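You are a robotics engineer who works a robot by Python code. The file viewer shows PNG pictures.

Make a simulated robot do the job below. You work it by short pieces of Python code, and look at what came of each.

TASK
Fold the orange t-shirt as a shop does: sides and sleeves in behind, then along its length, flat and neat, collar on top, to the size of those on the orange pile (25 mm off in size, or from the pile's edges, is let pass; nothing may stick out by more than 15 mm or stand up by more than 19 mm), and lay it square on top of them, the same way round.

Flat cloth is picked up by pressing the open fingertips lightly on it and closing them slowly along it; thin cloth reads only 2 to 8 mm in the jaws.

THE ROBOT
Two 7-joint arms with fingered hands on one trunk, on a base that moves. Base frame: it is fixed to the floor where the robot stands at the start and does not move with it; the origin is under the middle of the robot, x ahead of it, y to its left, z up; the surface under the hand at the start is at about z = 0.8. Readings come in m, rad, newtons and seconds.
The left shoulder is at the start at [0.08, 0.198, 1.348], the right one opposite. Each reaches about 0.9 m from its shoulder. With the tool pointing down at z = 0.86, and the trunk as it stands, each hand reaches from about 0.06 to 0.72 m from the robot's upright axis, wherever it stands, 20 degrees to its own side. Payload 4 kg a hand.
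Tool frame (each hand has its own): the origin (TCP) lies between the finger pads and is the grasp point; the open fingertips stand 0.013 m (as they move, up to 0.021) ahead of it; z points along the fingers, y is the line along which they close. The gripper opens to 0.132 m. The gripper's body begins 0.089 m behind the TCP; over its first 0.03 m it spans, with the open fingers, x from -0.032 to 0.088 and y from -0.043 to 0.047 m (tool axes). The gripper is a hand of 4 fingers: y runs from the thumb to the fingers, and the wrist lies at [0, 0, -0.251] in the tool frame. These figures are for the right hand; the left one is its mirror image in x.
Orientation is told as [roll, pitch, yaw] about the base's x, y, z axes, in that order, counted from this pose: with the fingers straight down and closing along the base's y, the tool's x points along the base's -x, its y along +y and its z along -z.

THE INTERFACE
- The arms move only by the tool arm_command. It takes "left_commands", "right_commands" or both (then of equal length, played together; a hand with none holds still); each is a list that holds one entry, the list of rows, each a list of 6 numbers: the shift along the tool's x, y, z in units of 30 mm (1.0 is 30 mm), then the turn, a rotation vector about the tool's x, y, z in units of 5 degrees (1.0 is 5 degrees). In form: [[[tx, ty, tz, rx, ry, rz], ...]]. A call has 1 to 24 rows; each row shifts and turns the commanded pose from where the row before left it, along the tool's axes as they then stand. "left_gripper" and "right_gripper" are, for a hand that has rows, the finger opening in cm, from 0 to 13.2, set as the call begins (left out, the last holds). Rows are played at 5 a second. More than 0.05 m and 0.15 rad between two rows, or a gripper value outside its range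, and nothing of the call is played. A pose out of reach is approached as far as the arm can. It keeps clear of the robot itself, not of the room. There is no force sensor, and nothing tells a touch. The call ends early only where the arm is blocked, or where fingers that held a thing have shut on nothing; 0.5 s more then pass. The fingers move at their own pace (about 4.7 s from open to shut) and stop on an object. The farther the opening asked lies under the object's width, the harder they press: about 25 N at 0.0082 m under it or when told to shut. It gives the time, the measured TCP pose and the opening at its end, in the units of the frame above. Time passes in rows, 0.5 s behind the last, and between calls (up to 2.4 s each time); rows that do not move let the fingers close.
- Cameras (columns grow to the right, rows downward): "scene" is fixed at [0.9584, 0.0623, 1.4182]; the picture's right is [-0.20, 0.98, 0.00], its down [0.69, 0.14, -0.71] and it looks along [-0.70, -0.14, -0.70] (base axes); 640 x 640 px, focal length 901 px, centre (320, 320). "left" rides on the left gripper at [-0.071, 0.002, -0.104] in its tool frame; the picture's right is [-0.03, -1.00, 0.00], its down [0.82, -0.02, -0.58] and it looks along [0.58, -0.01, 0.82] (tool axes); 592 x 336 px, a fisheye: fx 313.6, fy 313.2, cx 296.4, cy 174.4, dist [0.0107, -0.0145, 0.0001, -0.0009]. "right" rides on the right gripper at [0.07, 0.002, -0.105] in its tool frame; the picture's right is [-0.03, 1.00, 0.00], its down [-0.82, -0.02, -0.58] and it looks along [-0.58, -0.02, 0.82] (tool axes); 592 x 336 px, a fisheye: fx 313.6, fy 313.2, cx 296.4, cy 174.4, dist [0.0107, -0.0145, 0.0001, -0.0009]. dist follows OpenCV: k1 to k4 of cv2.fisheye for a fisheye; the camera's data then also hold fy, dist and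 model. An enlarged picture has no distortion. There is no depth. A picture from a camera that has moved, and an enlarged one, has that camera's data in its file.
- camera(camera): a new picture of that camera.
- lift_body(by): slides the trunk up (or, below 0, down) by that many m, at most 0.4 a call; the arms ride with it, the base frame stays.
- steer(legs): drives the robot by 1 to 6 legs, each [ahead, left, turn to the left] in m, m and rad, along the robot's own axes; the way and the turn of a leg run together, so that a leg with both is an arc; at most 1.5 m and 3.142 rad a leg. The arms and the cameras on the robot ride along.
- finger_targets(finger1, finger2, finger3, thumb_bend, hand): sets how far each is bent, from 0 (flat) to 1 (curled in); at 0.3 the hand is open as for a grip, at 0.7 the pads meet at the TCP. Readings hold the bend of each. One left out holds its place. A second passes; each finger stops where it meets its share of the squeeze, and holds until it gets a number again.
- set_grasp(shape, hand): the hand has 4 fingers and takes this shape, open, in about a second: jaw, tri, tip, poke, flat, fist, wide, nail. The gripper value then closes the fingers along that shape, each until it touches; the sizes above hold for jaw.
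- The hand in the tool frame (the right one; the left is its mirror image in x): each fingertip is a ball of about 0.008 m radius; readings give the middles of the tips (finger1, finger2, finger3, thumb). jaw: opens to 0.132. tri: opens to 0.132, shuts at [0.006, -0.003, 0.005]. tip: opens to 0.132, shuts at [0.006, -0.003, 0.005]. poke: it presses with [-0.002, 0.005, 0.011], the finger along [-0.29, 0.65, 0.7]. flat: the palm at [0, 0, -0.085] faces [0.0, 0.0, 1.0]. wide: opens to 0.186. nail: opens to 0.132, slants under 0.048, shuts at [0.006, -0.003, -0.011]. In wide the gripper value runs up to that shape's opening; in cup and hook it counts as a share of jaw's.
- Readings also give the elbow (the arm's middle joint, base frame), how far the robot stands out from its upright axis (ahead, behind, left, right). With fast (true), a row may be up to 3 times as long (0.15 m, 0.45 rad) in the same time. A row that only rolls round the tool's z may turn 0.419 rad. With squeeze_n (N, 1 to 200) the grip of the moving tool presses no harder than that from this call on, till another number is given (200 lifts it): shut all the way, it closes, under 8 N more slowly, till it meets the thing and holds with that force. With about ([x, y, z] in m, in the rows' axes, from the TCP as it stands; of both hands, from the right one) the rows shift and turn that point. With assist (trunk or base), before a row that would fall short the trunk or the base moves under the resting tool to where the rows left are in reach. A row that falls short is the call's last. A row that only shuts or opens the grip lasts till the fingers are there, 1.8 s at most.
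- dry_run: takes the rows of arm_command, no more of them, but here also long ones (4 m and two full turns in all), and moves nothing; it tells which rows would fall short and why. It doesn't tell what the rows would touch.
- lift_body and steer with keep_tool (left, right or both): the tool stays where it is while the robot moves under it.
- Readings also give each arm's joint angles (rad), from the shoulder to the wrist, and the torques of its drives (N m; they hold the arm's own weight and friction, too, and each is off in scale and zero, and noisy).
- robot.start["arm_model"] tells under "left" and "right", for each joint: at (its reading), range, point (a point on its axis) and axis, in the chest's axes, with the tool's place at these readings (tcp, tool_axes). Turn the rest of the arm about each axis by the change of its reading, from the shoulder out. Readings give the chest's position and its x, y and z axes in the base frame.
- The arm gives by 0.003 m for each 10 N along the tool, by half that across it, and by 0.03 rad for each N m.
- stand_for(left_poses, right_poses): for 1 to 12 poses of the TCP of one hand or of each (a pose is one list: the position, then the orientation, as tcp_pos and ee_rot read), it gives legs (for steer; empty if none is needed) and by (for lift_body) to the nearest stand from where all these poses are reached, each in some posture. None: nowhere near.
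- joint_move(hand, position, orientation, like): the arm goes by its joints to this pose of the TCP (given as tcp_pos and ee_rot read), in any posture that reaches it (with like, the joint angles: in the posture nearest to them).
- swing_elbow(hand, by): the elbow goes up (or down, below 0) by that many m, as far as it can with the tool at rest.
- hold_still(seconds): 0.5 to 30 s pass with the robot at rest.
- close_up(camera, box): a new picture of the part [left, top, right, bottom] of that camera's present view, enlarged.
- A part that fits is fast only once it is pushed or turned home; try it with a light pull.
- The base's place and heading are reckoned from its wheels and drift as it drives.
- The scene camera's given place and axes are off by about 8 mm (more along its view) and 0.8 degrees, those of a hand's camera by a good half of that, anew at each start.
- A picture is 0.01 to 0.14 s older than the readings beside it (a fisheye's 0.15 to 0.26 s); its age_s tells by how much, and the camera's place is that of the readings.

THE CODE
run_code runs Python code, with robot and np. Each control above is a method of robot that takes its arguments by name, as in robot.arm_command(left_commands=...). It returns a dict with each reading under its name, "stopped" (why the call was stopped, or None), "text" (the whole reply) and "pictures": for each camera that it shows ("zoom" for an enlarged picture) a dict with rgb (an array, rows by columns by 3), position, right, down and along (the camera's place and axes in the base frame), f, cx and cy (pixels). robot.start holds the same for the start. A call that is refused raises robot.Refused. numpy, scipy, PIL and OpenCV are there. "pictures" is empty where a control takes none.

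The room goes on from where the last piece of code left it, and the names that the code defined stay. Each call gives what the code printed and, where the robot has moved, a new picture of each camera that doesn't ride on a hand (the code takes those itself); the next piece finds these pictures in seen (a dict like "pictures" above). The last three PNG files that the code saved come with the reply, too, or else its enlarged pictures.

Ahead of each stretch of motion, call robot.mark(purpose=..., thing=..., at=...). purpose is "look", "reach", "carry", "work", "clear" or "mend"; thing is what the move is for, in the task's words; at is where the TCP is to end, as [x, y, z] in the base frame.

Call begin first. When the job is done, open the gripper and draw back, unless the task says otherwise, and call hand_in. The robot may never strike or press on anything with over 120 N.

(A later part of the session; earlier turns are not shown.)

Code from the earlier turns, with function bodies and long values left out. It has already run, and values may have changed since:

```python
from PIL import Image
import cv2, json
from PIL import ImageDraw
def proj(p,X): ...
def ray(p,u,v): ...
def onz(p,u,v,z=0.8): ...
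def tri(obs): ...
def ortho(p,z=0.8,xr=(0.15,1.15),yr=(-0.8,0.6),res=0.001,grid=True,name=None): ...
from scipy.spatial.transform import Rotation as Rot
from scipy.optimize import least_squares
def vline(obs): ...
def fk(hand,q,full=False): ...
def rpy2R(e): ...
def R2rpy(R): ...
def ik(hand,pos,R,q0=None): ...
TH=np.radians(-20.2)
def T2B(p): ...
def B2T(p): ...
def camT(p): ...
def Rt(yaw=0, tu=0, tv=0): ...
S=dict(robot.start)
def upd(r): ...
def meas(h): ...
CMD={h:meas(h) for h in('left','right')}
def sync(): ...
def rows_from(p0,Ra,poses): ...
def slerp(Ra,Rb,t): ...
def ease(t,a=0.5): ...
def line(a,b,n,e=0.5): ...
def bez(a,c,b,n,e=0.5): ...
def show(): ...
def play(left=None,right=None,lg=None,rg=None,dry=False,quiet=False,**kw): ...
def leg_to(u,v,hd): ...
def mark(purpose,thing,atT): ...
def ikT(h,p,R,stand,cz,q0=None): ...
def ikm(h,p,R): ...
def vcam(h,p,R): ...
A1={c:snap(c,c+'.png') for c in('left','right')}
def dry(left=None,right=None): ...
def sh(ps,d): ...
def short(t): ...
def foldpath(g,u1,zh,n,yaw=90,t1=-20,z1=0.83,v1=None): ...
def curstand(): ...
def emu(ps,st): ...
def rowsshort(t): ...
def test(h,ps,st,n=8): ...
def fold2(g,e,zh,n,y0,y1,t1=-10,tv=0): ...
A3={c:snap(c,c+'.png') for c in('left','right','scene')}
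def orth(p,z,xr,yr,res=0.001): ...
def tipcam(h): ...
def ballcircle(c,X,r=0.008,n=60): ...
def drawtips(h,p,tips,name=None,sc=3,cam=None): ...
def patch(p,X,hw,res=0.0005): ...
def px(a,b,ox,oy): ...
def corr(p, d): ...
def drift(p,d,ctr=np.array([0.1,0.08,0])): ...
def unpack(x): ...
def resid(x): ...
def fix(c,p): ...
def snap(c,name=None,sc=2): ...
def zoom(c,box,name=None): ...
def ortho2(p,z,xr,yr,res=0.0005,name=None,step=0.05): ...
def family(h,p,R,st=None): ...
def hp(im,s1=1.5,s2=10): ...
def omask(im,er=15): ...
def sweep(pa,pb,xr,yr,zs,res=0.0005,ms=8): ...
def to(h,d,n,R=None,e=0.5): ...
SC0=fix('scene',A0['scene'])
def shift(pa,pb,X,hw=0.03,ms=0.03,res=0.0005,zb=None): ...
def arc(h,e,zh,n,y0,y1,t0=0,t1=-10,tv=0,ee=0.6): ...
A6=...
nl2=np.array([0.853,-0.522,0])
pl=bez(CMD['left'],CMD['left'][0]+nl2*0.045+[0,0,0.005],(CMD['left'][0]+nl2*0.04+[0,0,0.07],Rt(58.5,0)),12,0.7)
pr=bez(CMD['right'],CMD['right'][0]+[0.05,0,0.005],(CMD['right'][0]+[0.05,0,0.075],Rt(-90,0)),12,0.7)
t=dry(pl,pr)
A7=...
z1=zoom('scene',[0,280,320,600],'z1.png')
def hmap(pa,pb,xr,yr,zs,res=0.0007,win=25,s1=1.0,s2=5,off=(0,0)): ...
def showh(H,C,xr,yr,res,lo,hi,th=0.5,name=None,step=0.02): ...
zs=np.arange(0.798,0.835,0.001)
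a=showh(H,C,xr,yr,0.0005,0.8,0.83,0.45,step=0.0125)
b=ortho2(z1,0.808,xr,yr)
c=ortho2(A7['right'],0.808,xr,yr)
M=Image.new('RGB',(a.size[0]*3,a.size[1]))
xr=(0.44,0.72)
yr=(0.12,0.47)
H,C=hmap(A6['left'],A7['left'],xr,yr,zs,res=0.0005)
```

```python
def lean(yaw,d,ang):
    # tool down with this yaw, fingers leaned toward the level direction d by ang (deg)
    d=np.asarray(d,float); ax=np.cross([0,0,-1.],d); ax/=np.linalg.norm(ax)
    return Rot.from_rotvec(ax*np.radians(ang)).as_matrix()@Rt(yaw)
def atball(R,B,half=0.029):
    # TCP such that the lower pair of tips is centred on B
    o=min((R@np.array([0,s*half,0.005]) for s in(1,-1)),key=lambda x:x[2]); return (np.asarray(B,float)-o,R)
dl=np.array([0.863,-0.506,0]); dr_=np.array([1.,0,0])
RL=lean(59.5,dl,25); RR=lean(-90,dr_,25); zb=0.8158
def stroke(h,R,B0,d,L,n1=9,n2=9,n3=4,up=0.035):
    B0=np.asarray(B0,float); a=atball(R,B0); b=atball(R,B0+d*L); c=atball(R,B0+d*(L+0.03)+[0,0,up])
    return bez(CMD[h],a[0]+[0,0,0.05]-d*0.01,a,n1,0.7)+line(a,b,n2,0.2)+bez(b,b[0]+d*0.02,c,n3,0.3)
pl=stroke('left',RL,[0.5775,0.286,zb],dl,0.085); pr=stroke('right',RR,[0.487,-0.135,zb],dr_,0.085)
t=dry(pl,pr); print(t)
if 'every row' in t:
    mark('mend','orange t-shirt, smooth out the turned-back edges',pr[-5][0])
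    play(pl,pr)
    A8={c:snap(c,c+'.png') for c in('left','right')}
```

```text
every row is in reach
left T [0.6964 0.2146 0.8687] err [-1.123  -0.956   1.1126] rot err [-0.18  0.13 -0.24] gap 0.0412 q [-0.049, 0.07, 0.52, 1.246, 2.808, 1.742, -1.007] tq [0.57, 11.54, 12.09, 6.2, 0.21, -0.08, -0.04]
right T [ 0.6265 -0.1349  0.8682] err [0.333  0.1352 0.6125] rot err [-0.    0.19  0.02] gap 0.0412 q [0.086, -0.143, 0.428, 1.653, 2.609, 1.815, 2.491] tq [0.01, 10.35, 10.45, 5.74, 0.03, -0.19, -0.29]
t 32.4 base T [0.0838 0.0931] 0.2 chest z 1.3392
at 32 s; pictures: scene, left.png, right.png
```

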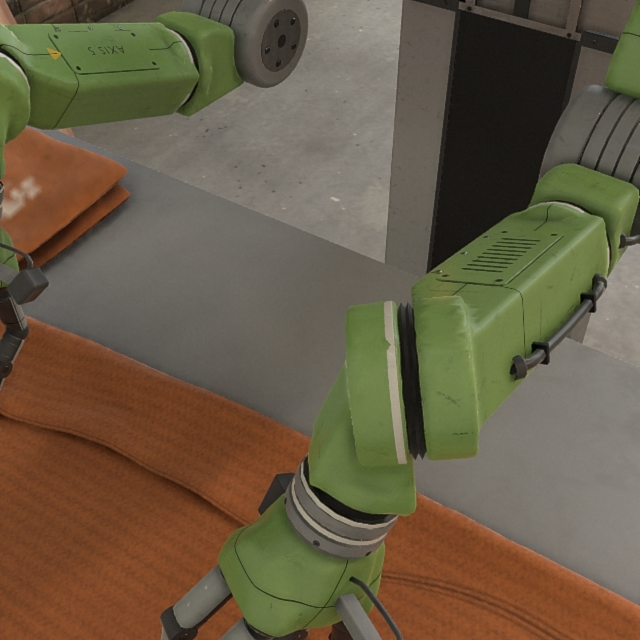

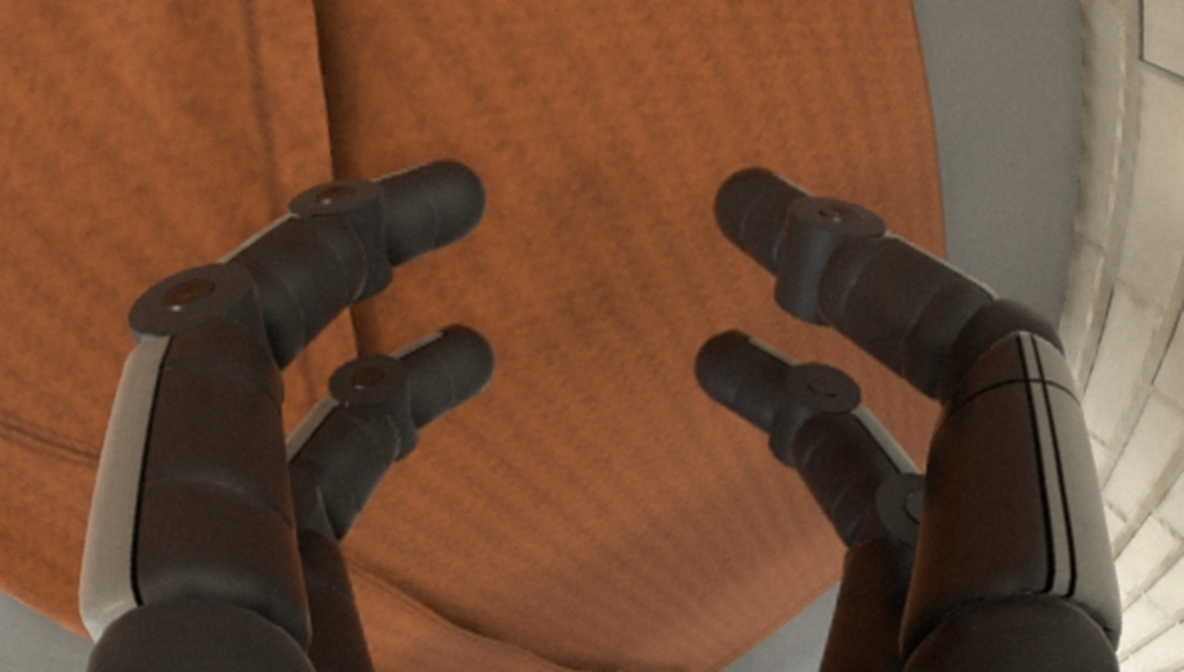

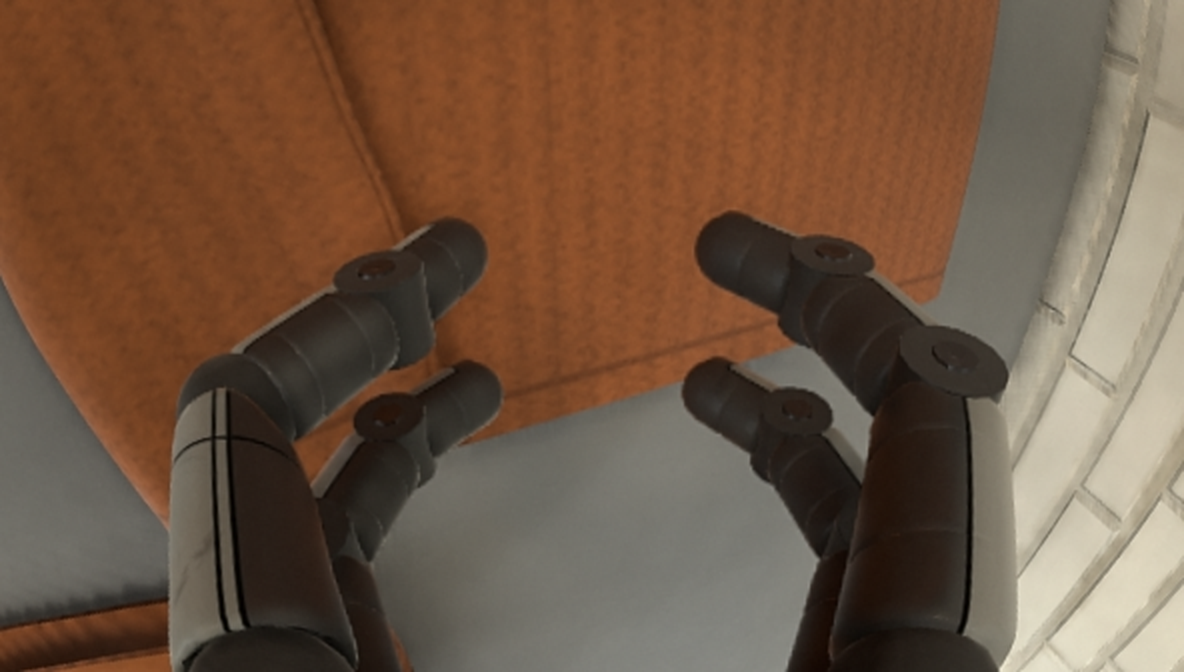

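```python
sc=snap('scene')
for X in ([0.62,-0.1],[0.62,0.03]): print(X,shift(SC0,sc,X+[0.803],ms=0.02))
ortho2(sc,0.808,(0.35,0.75),(-0.3,0.5),res=0.0007,name='o.png')
a=ortho2(A8['left'],0.805,(0.4,1.05),(-0.1,0.45),res=0.0008); b=ortho2(A8['right'],0.805,(0.4,1.05),(-0.35,0.0),res=0.0008)
M=Image.new('RGB',(a.size[0]+b.size[0],a.size[1])); M.paste(a,(0,0)); M.paste(b,(a.size[0],0)); M.save('o2.png')
def wall(p,u,yr=(-0.9,0.3),zr=(0.55,1.15),res=0.002):
    Z,Y=np.meshgrid(np.arange(zr[1],zr[0],-res),np.arange(yr[1],yr[0],-res),indexing='ij')
    uv=proj(p,np.stack([np.full_like(Z,u),Y,Z],-1)).astype(np.float32); return cv2.remap(p['rgb'],uv[...,0],uv[...,1],cv2.INTER_CUBIC,borderValue=0)
Image.fromarray(np.vstack([np.hstack([wall(p,u) for p in (A8['right'],A7['right'],A8['left'])]) for u in(1.03,1.1,1.17,1.25)])).save('w.png')
```

```text
[0.62, -0.1] (array([0.009 , 0.0095]), 0.98)
[0.62, 0.03] (array([-0.006, -0.003]), 0.88)
at 32 s; pictures: o.png, o2.png, w.png
```

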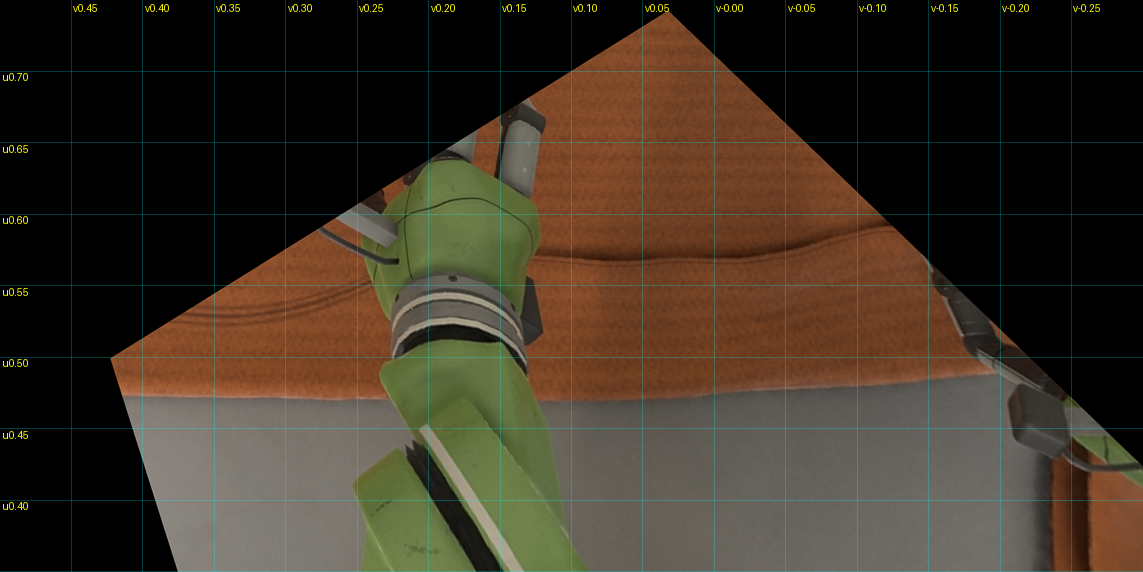

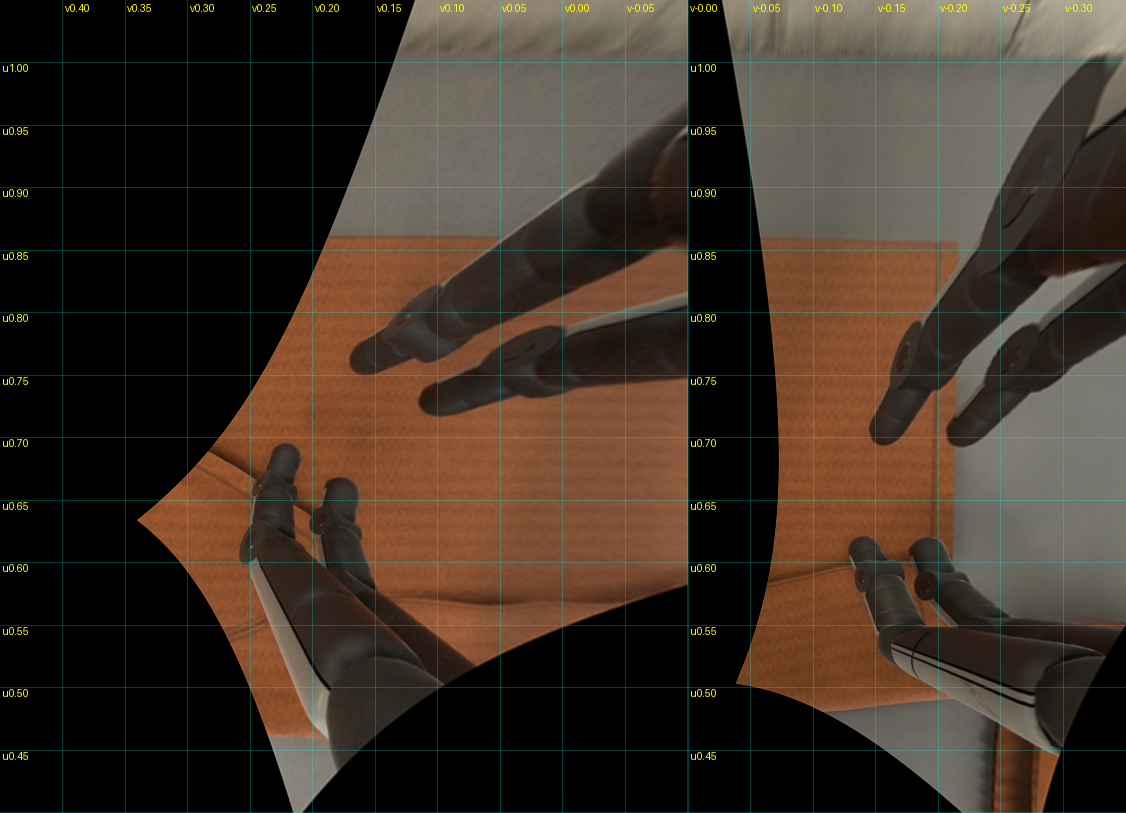

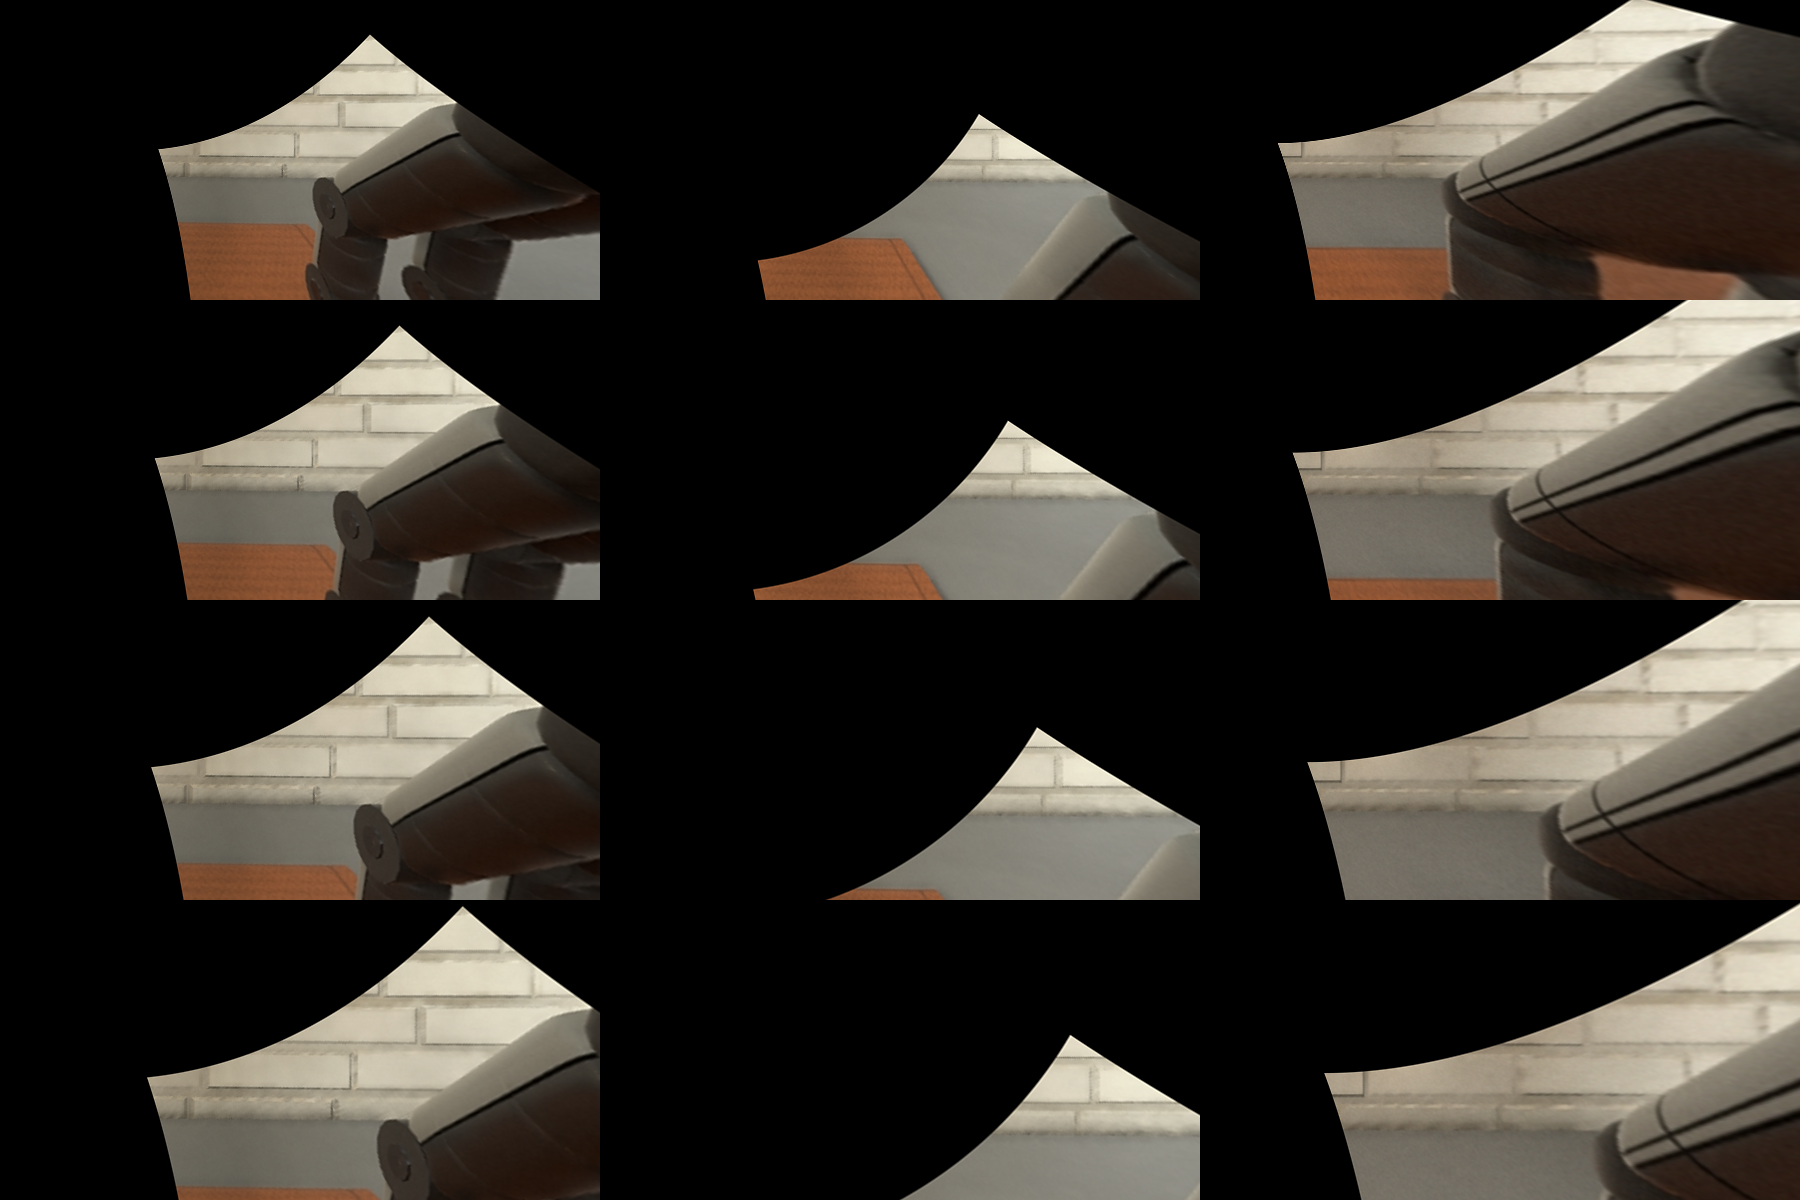

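```python
print(S['stands out'])
sc6=fix('scene',A3['scene'])
st0=np.r_[B2T([-0.0021,0.0006,0])[:2],0.002-TH]; st1=np.array([0.1351,0.0745,0.0005]); st2=np.array([0.0838,0.0931,0.0035])
obs=[(SC0,st0,379,200,-1),(SC0,st0,470,250,1),(fix('scene',A1['scene']),st1,402,230,-1),(fix('scene',A1['scene']),st1,505,265,1),(sc6,st2,430,272,-1),(sc6,st2,527,290,1),
     (fix('left',A1['left']),st1,291,260,1),(fix('left',A1['left']),st1,358,260,-1)]
def f(x):
    r=[]
    for p,st,u,v,sg in obs:
        c,s=np.cos(st[2]),np.sin(st[2]); Q=st[:2]+np.array([c*x[0]-s*sg*x[1],s*x[0]+c*sg*x[1]]); d=ray(p,u,v)[:2]; d/=np.linalg.norm(d); e=Q-p['position'][:2]
        r.append(d[0]*e[1]-d[1]*e[0])
    return r
s=least_squares(f,[-0.1,0.07]); print(s.x,s.fun)
def onu(p,a,b,u):
    d=ray(p,a,b); return p['position']+d*(u-p['position'][0])/d[0]
print('carriage bottom',onu(sc6,520,24,0.0838+s.x[0]),'col edge',onu(sc6,392,150,0.0838+s.x[0]))
# far edge of the shirt
for p,pts in ((A8['right'],[(470,150),(488,60),(497,10)]),(A8['left'],[(468,100),(458,10)]),(A7['left'],[(564,68),(565,150),(555,250)]),(A7['right'],[(568,167)])):
    print([onz(p,a,b,0.803).round(4).tolist() for a,b in pts])
```

```text
[0.66, 0.28, 0.28, 0.29]
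[-0.0705  0.0691] [ 0.0027  0.0015 -0.0009  0.0003  0.0035  0.0011 -0.0034 -0.0059]
carriage bottom [0.0133 0.0957 0.9906] col edge [ 0.0133 -0.0428  0.7868]
[[0.8648, -0.2209, 0.803], [0.8583, -0.1183, 0.803], [0.8612, -0.068, 0.803]]
[[0.8595, 0.0874, 0.803], [0.8641, 0.1774, 0.803]]
[[0.8642, 0.2015, 0.803], [0.8604, 0.1138, 0.803], [0.8602, -0.0642, 0.803]]
[[0.8551, -0.2151, 0.803]]
at 32 s; pictures: none, as the robot has not moved
```

```python
gl=np.array([0.931,0.275,0.813]); gr=np.array([0.826,-0.165,0.813])
nl=np.array([-0.853,0.522,0]); nr=np.array([-1.,0,0])
def arc0(g,e,zh,n,y0,y1,t0=0,t1=0,tv=0,tm=0,ee=0.6):
    o=[]
    for i in range(1,n+1):
        s=ease(i/n,ee); p=np.asarray(g)+(np.asarray(e)-g)*s; p[2]+=zh*np.sin(np.pi*s)**0.9
        o.append((p,Rt(y0+(y1-y0)*s,t0+(t1-t0)*s*s+tm*np.sin(np.pi*s),tv*np.sin(np.pi*s))))
    return o
dl=np.array([-0.853,-0.522,0])
PL=[(gl+[0,0,0.03],Rt(58.5)),(gl,Rt(58.5))]+arc0(gl+nl*0.02,[0.595,0.285,0.83],0.135,10,58.5,121.5,0,0,10,10)+[atball(lean(121.5,dl,20),[0.62,0.29,0.82]),atball(lean(121.5,dl,20),[0.54,0.24,0.82])]
PR=[(gr+[0,0,0.03],Rt(-90)),(gr,Rt(-90))]+arc0(gr+nr*0.02,[0.70,-0.165,0.83],0.04,10,-90,-90,0,0)+[atball(lean(-90,nr,20),[0.73,-0.165,0.82]),atball(lean(-90,nr,20),[0.64,-0.165,0.82])]
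for ub in(0.245,0.26):
  for cz in(1.339,1.30,1.28,1.26):
    st=[ub,0.06,0,cz]; print(st,'| L',test('left',PL,st,4),'| R',test('right',PR,st,4))
```

```text
[0.245, 0.06, 0, 1.339] | L 4,5 m is stretched 0.004 | R ok
[0.245, 0.06, 0, 1.3] | L 17 e robot's body 0.078 | R ok
[0.245, 0.06, 0, 1.28] | L 17 e robot's body 0.088 | R ok
[0.245, 0.06, 0, 1.26] | L 16,17 e robot's body 0.008 | R ok
[0.26, 0.06, 0, 1.339] | L 5 m is stretched 0.007 | R ok
[0.26, 0.06, 0, 1.3] | L 17 e robot's body 0.088 | R ok
[0.26, 0.06, 0, 1.28] | L 16,17 e robot's body 0.006 | R ok
[0.26, 0.06, 0, 1.26] | L 16,17 e robot's body 0.01 | R ok
at 32 s; pictures: scene
```

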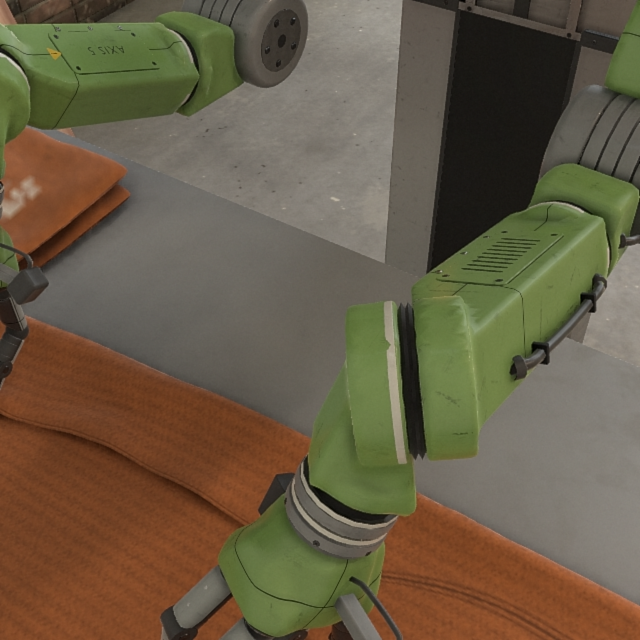

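```python
for vb in(0.075,0.09,0.105):
  for cz in(1.315,1.30):
    st=[0.25,vb,0,cz]; print(st,'| L',test('left',PL,st,4),'| R',test('right',PR,st,4))
```

```text
[0.25, 0.075, 0, 1.315] | L ok | R ok
[0.25, 0.075, 0, 1.3] | L ok | R ok
[0.25, 0.09, 0, 1.315] | L ok | R ok
[0.25, 0.09, 0, 1.3] | L ok | R ok
[0.25, 0.105, 0, 1.315] | L ok | R ok
[0.25, 0.105, 0, 1.3] | L ok | R ok
at 32 s; pictures: scene
```

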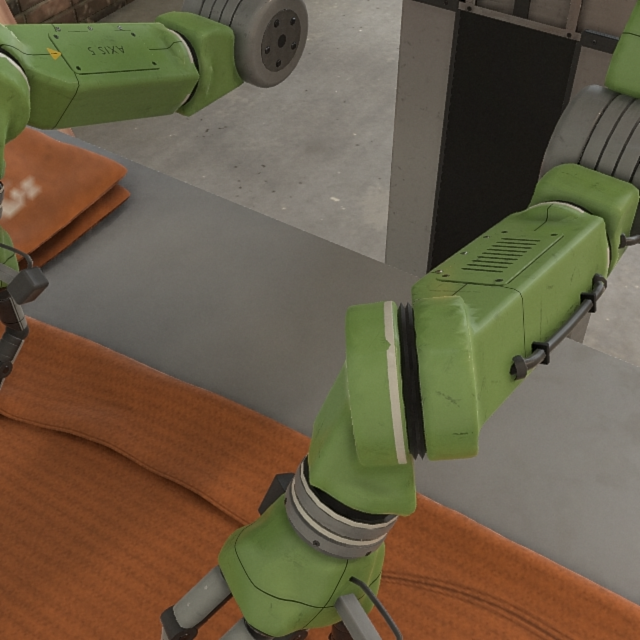

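```python
mark('reach','orange t-shirt, far sleeve and hem corner',gl)
r=upd(robot.steer(legs=[leg_to(0.247,0.09,0)])); sync(); show(); print(S['stands out'])
if not r['stopped']:
    r=upd(robot.lift_body(by=-0.04,keep_tool='both')); sync(); show()
A9={c:snap(c,c+'.png') for c in('left','right')}
a=ortho2(A9['left'],0.803,(0.55,1.05),(-0.05,0.45),res=0.0008); b=ortho2(A9['right'],0.803,(0.55,1.05),(-0.35,0.0),res=0.0008)
M=Image.new('RGB',(a.size[0]+b.size[0],a.size[1])); M.paste(a,(0,0)); M.paste(b,(a.size[0],0)); M.save('o2.png')
```

```text
left T [0.8644 0.2065 0.8677] err [0. 0. 0.] rot err [0. 0. 0.] gap 0.0412 q [-0.049, 0.07, 0.52, 1.246, 2.81, 1.738, -1.005] tq [0.0, 10.79, 12.24, 6.69, 0.08, -0.11, -0.07]
right T [ 0.7918 -0.142   0.8675] err [0. 0. 0.] rot err [0. 0. 0.] gap 0.0412 q [0.086, -0.145, 0.426, 1.653, 2.609, 1.815, 2.491] tq [0.32, 9.59, 10.68, 6.22, 0.06, -0.16, -0.28]
t 34.7 base T [0.2508 0.091 ] -0.37 chest z 1.3392
[0.66, 0.28, 0.28, 0.29]
left T [0.8638 0.2067 0.869 ] err [0. 0. 0.] rot err [0. 0. 0.] gap 0.0412 q [-0.049, 0.077, 0.562, 1.304, 2.742, 1.881, -1.051] tq [0.31, 10.91, 11.66, 6.02, 0.25, -0.2, 0.0]
right T [ 0.7915 -0.1413  0.8681] err [0. 0. 0.] rot err [0. 0. 0.] gap 0.0412 q [0.084, -0.127, 0.464, 1.714, 2.531, 1.974, 2.417] tq [0.15, 10.39, 10.25, 5.54, 0.13, -0.32, -0.23]
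t 36.0 base T [0.2507 0.0911] -0.37 chest z 1.3017
at 36 s; pictures: scene, left.png, right.png, o2.png
```

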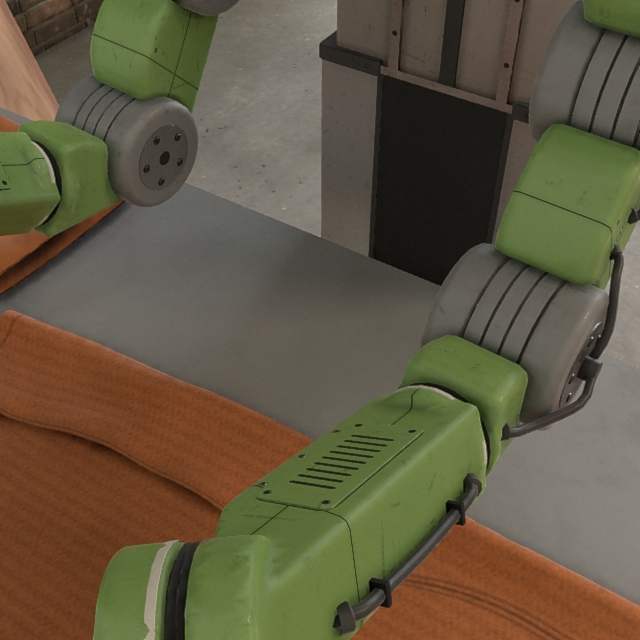

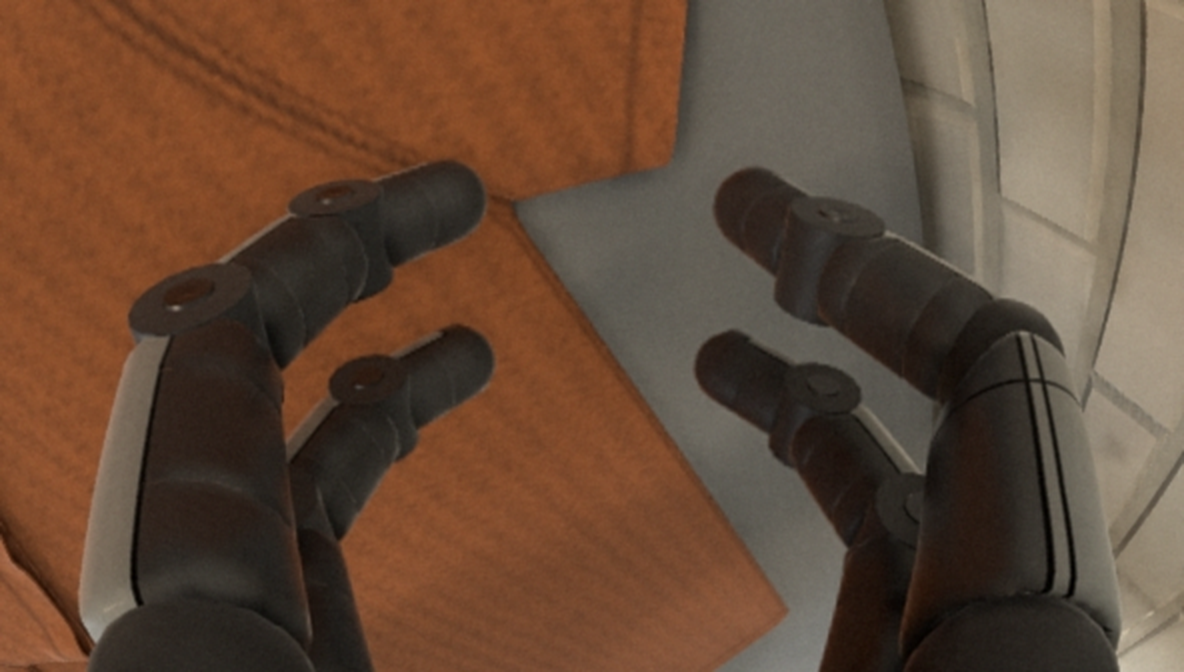

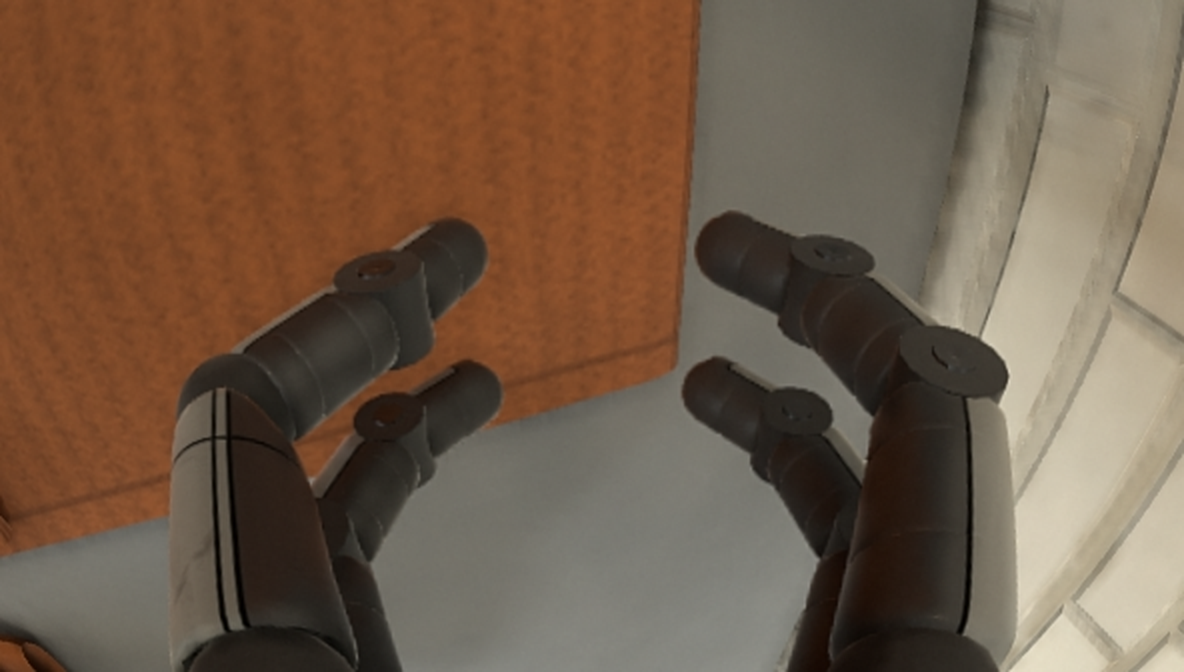

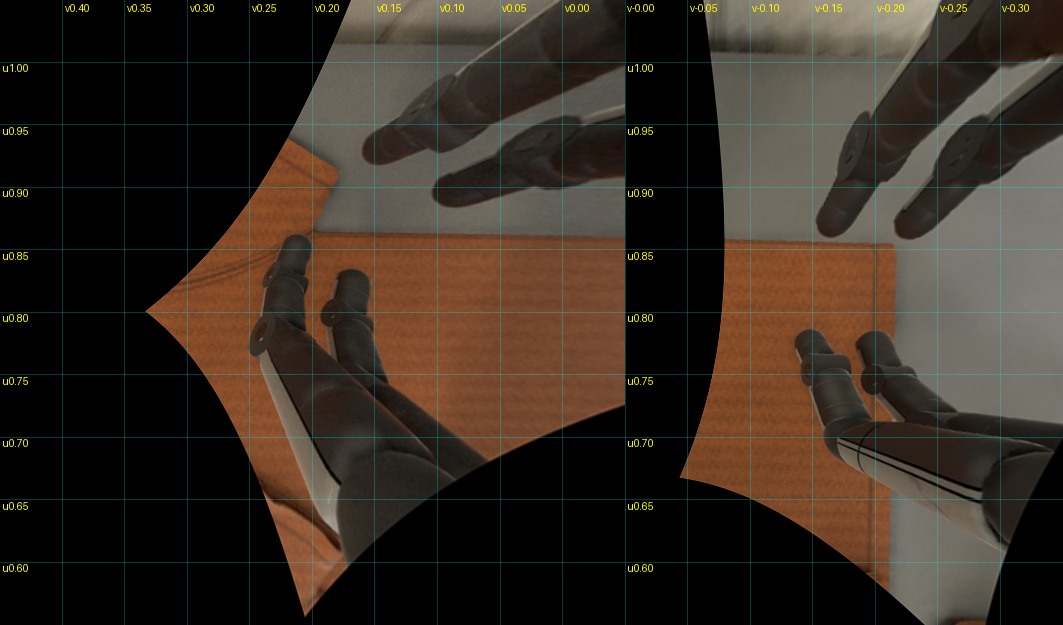

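```python
nl=np.array([-0.835,0.55,0]); yl=56.6
gl=np.array([0.9317,0.269,0.8132]); gr=np.array([0.8235,-0.168,0.8132])
pl=bez(CMD['left'],gl+[-0.025,0.005,0.05],(gl+[-0.015,0.005,0.024],Rt(yl)),8,0.5); pr=bez(CMD['right'],gr+[-0.005,0,0.05],(gr+[0,0,0.024],Rt(-90)),8,0.5)
t=dry(pl,pr); print(t)
if 'every row' in t:
    play(pl,pr); print(S['stands out'])
    A10={c:snap(c,c+'.png') for c in('left','right')}
    a=ortho2(A10['left'],0.803,(0.75,1.05),(0.1,0.4),res=0.0005); b=ortho2(A10['right'],0.803,(0.75,1.05),(-0.3,-0.05),res=0.0005)
    M=Image.new('RGB',(a.size[0]+b.size[0],a.size[1])); M.paste(a,(0,0)); M.paste(b,(a.size[0],0)); M.save('o2.png')
```

```text
every row is in reach
left T [0.9175 0.2735 0.8365] err [ 0.7825 -0.471  -0.7   ] rot err [-0.    0.21  0.1 ] gap 0.0412 q [-0.016, 0.757, 0.257, 0.571, 2.515, 1.932, -1.185] tq [-0.07, 16.86, 13.74, 6.37, 0.02, 0.1, 0.0]
right T [ 0.8231 -0.1689  0.8367] err [-0.3648 -0.8589 -0.5   ] rot err [ 0.    0.   -0.21] gap 0.0412 q [0.115, 0.305, 0.435, 1.107, 2.276, 2.335, 2.159] tq [-0.07, 17.96, 12.54, 5.61, 0.09, 0.02, -0.26]
t 38.2 base T [0.2507 0.0911] -0.37 chest z 1.3017
[0.74, 0.28, 0.28, 0.31]
at 38 s; pictures: scene, left.png, right.png, o2.png
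```

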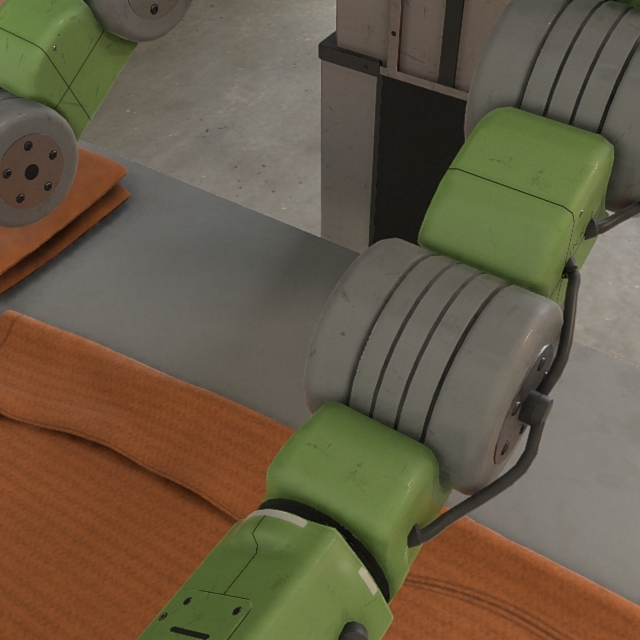

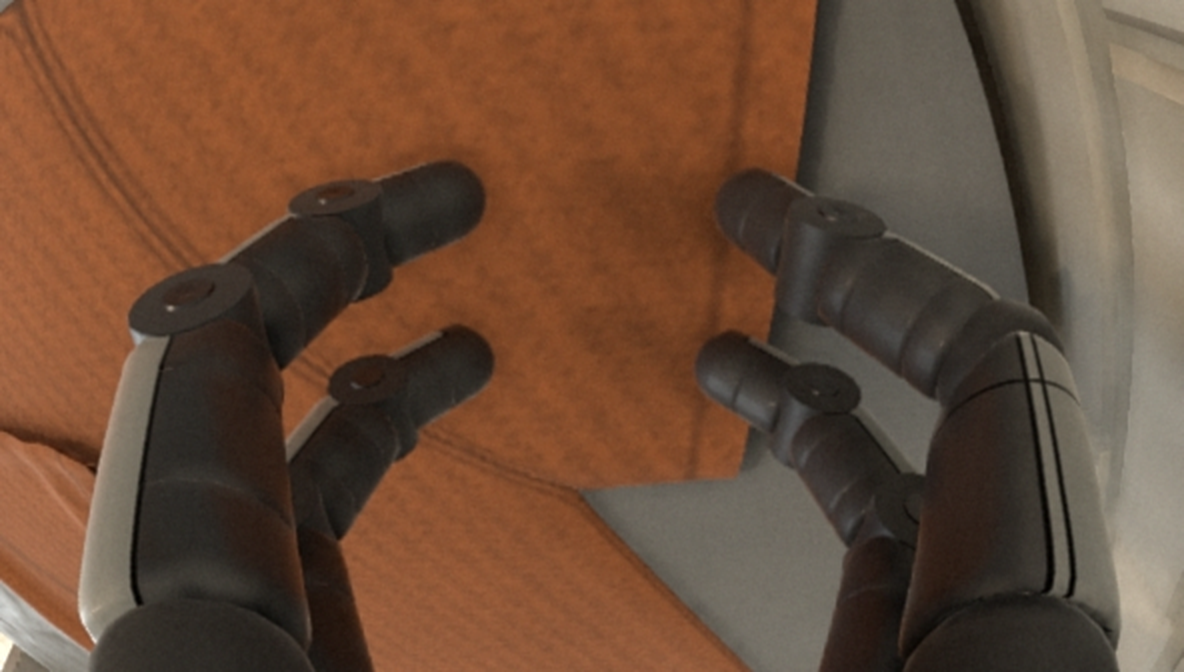

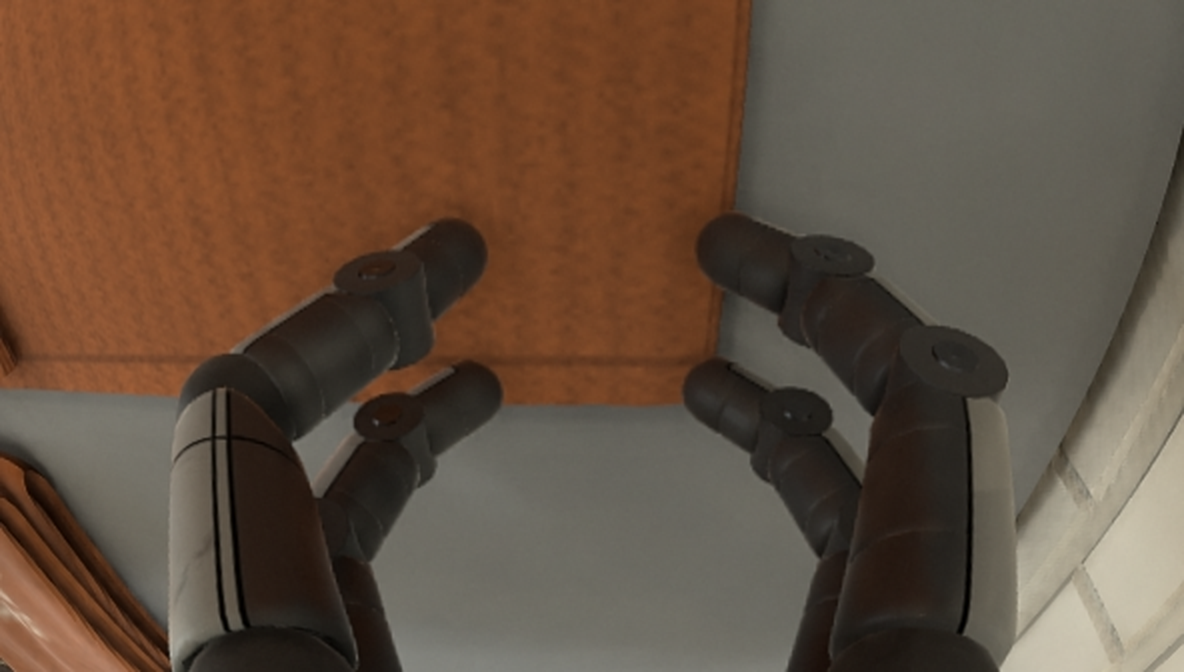

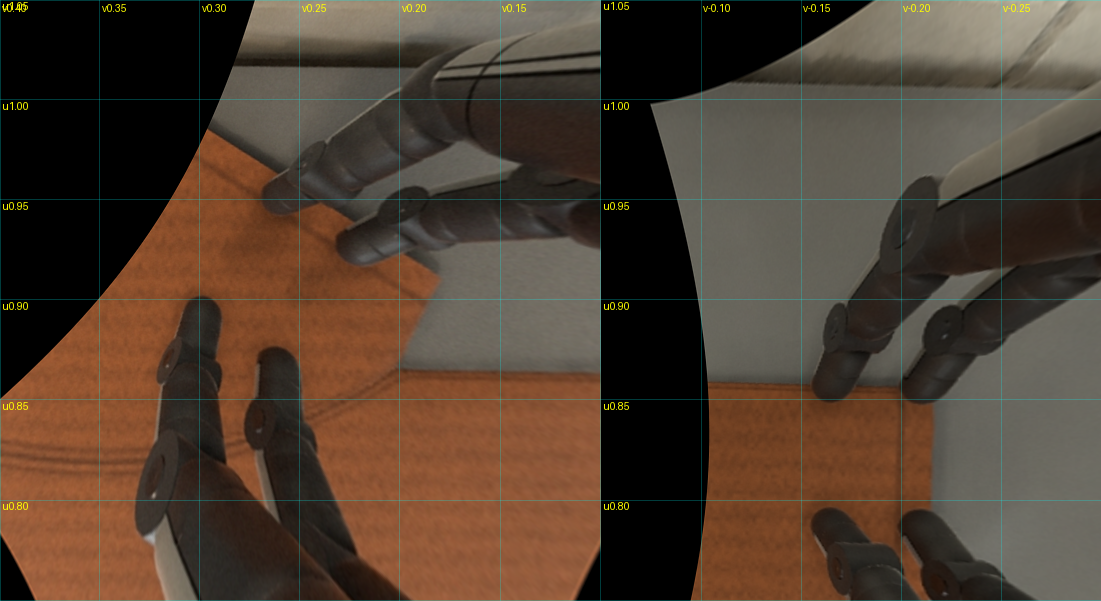

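```python
nl=np.array([-0.842,0.54,0]); yl=57.3
gl=np.array([0.9305,0.2735,0.8135]); gr=np.array([0.8245,-0.168,0.8135])
pl=bez(CMD['left'],gl+[0,0,0.02],(gl,Rt(yl)),6,0.7); pr=line(CMD['right'],(gr,Rt(-90)),6,0.7)
t=dry(pl,pr); print(t)
if 'every row' in t:
    mark('work','orange t-shirt, pinch the far side',gl+nl*0.018)
    play(pl,pr); print(S['stands out'],S['left_fingertips'],S['right_fingertips'])
    A11={c:snap(c,c+'.png') for c in('left','right')}
```

```text
every row is in reach
left T [0.9328 0.2729 0.8168] err [ 2.3464 -0.6049  3.3   ] rot err [-0.06 -0.3   0.03] gap 0.0416 q [-0.016, 0.984, 0.019, 0.421, 2.625, 1.7, -1.068] tq [0.52, 14.9, 9.2, 4.11, -0.06, -0.46, -0.01]
right T [ 0.8244 -0.169   0.8159] err [-0.1252 -1.0422  2.4   ] rot err [-0.11 -0.11 -0.32] gap 0.042 q [0.113, 0.332, 0.368, 1.087, 2.342, 2.234, 2.227] tq [-0.01, 15.69, 10.19, 4.38, 0.04, 0.06, -0.26]
t 39.8 base T [0.2506 0.091 ] -0.37 chest z 1.3019
[0.75, 0.28, 0.28, 0.31] [[-0.0173, 0.0289, 0.0054], [0.0182, 0.029, 0.0049], [0.0177, -0.0295, 0.005], [-0.0175, -0.029, 0.0051]] [[0.018, 0.0289, 0.0049], [-0.0171, 0.0297, 0.005], [-0.0181, -0.0285, 0.0053], [0.0188, -0.0288, 0.0045]]
at 40 s; pictures: scene, left.png, right.png
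```

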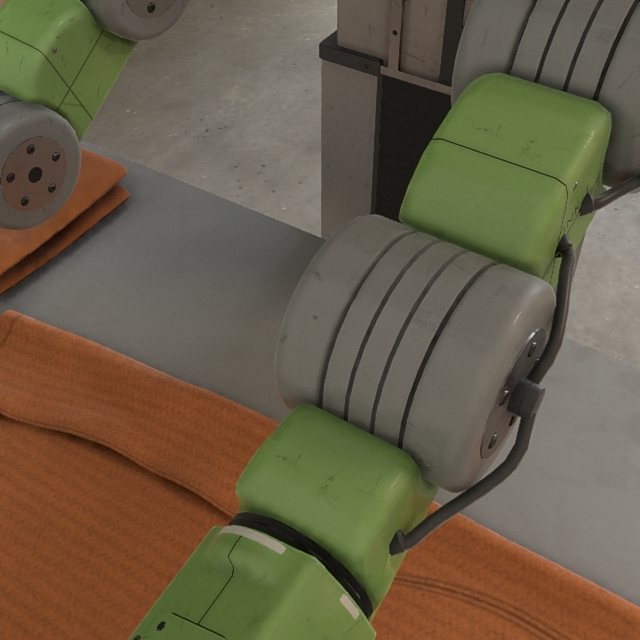

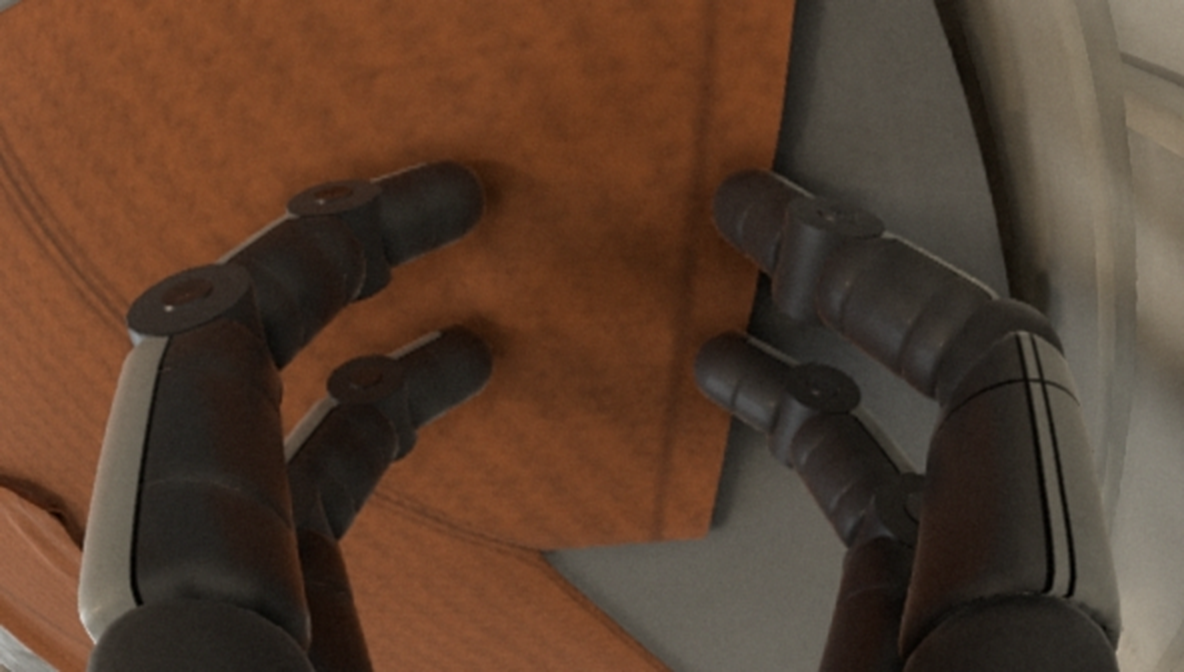

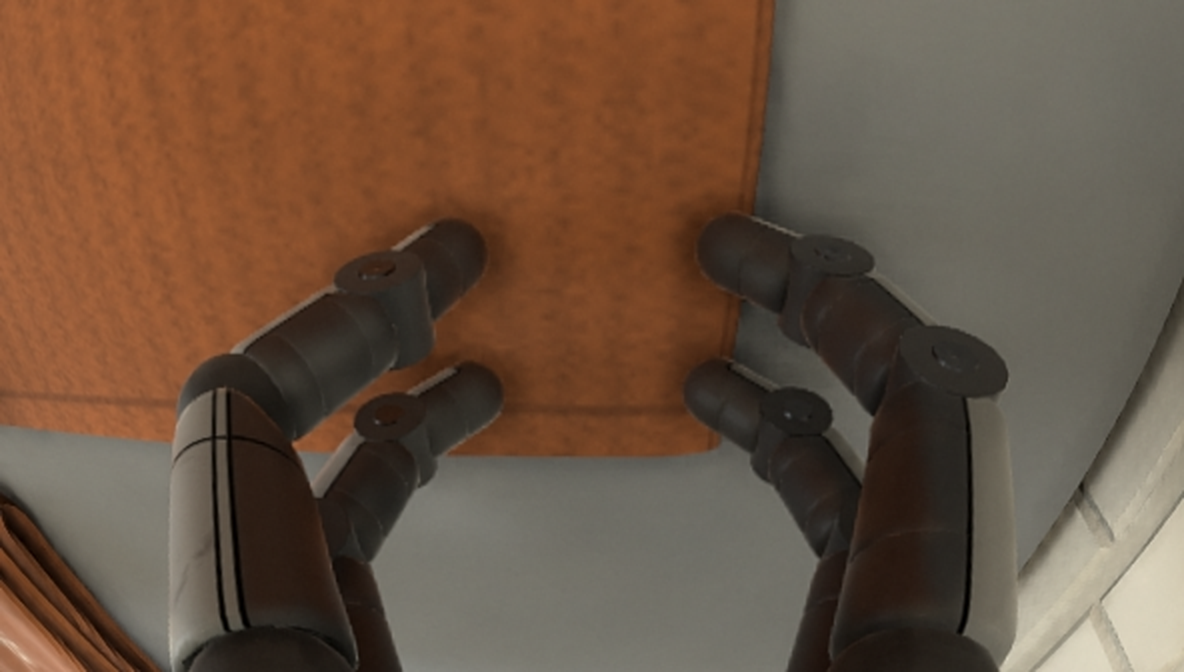

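```python
SC1=snap('scene'); Ml=meas('left')[0]+nl*0.029; Mr=meas('right')[0]+nr*0.029
def follow(h,n,L=0.019,k=4,hold=3): 
    o=to(h,np.asarray(n)*L,k,e=0); return o+[o[-1]]*hold
play(follow('left',nl),follow('right',nr),lg=0,rg=0)
print(S['left_fingertips'],S['right_fingertips'])
A12={c:snap(c,c+'.png') for c in('left','right')}
sc=snap('scene')
for X in ([0.53,-0.1],[0.53,0.03],[0.53,0.35]): print(X,shift(SC1,sc,X+[0.81],ms=0.02))
```

```text
left T [0.9166 0.2834 0.8178] err [ 2.1057 -0.3237  4.3   ] rot err [ 0.04 -0.36  0.03] gap 0.0 q [0.002, 0.784, 0.19, 0.557, 2.559, 1.843, -1.148] tq [0.27, 12.88, 9.74, 3.87, 0.0, -0.12, -0.04]
right T [ 0.8066 -0.1689  0.8172] err [ 1.1204 -0.8616  3.7   ] rot err [-0.   -0.29 -0.21] gap 0.0 q [0.119, 0.25, 0.414, 1.157, 2.313, 2.285, 2.189] tq [0.32, 12.63, 9.3, 3.93, -0.12, 0.04, -0.31]
t 41.7 base T [0.2506 0.091 ] -0.37 chest z 1.3018
[[-0.0178, 0.0108, 0.0067], [0.0181, 0.0094, 0.0057], [0.0178, -0.0106, 0.0061], [-0.0179, -0.0083, 0.0057]] [[0.0179, 0.0108, 0.0071], [-0.0185, 0.009, 0.0075], [-0.0182, -0.0102, 0.0062], [0.0179, -0.0071, 0.0068]]
[0.53, -0.1] (array([-0.0005, -0.0005]), 0.91)
[0.53, 0.03] (array([0., 0.]), 0.93)
[0.53, 0.35] (array([ 0.0005, -0.0005]), 0.97)
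at 43 s; pictures: scene, left.png, right.png
```

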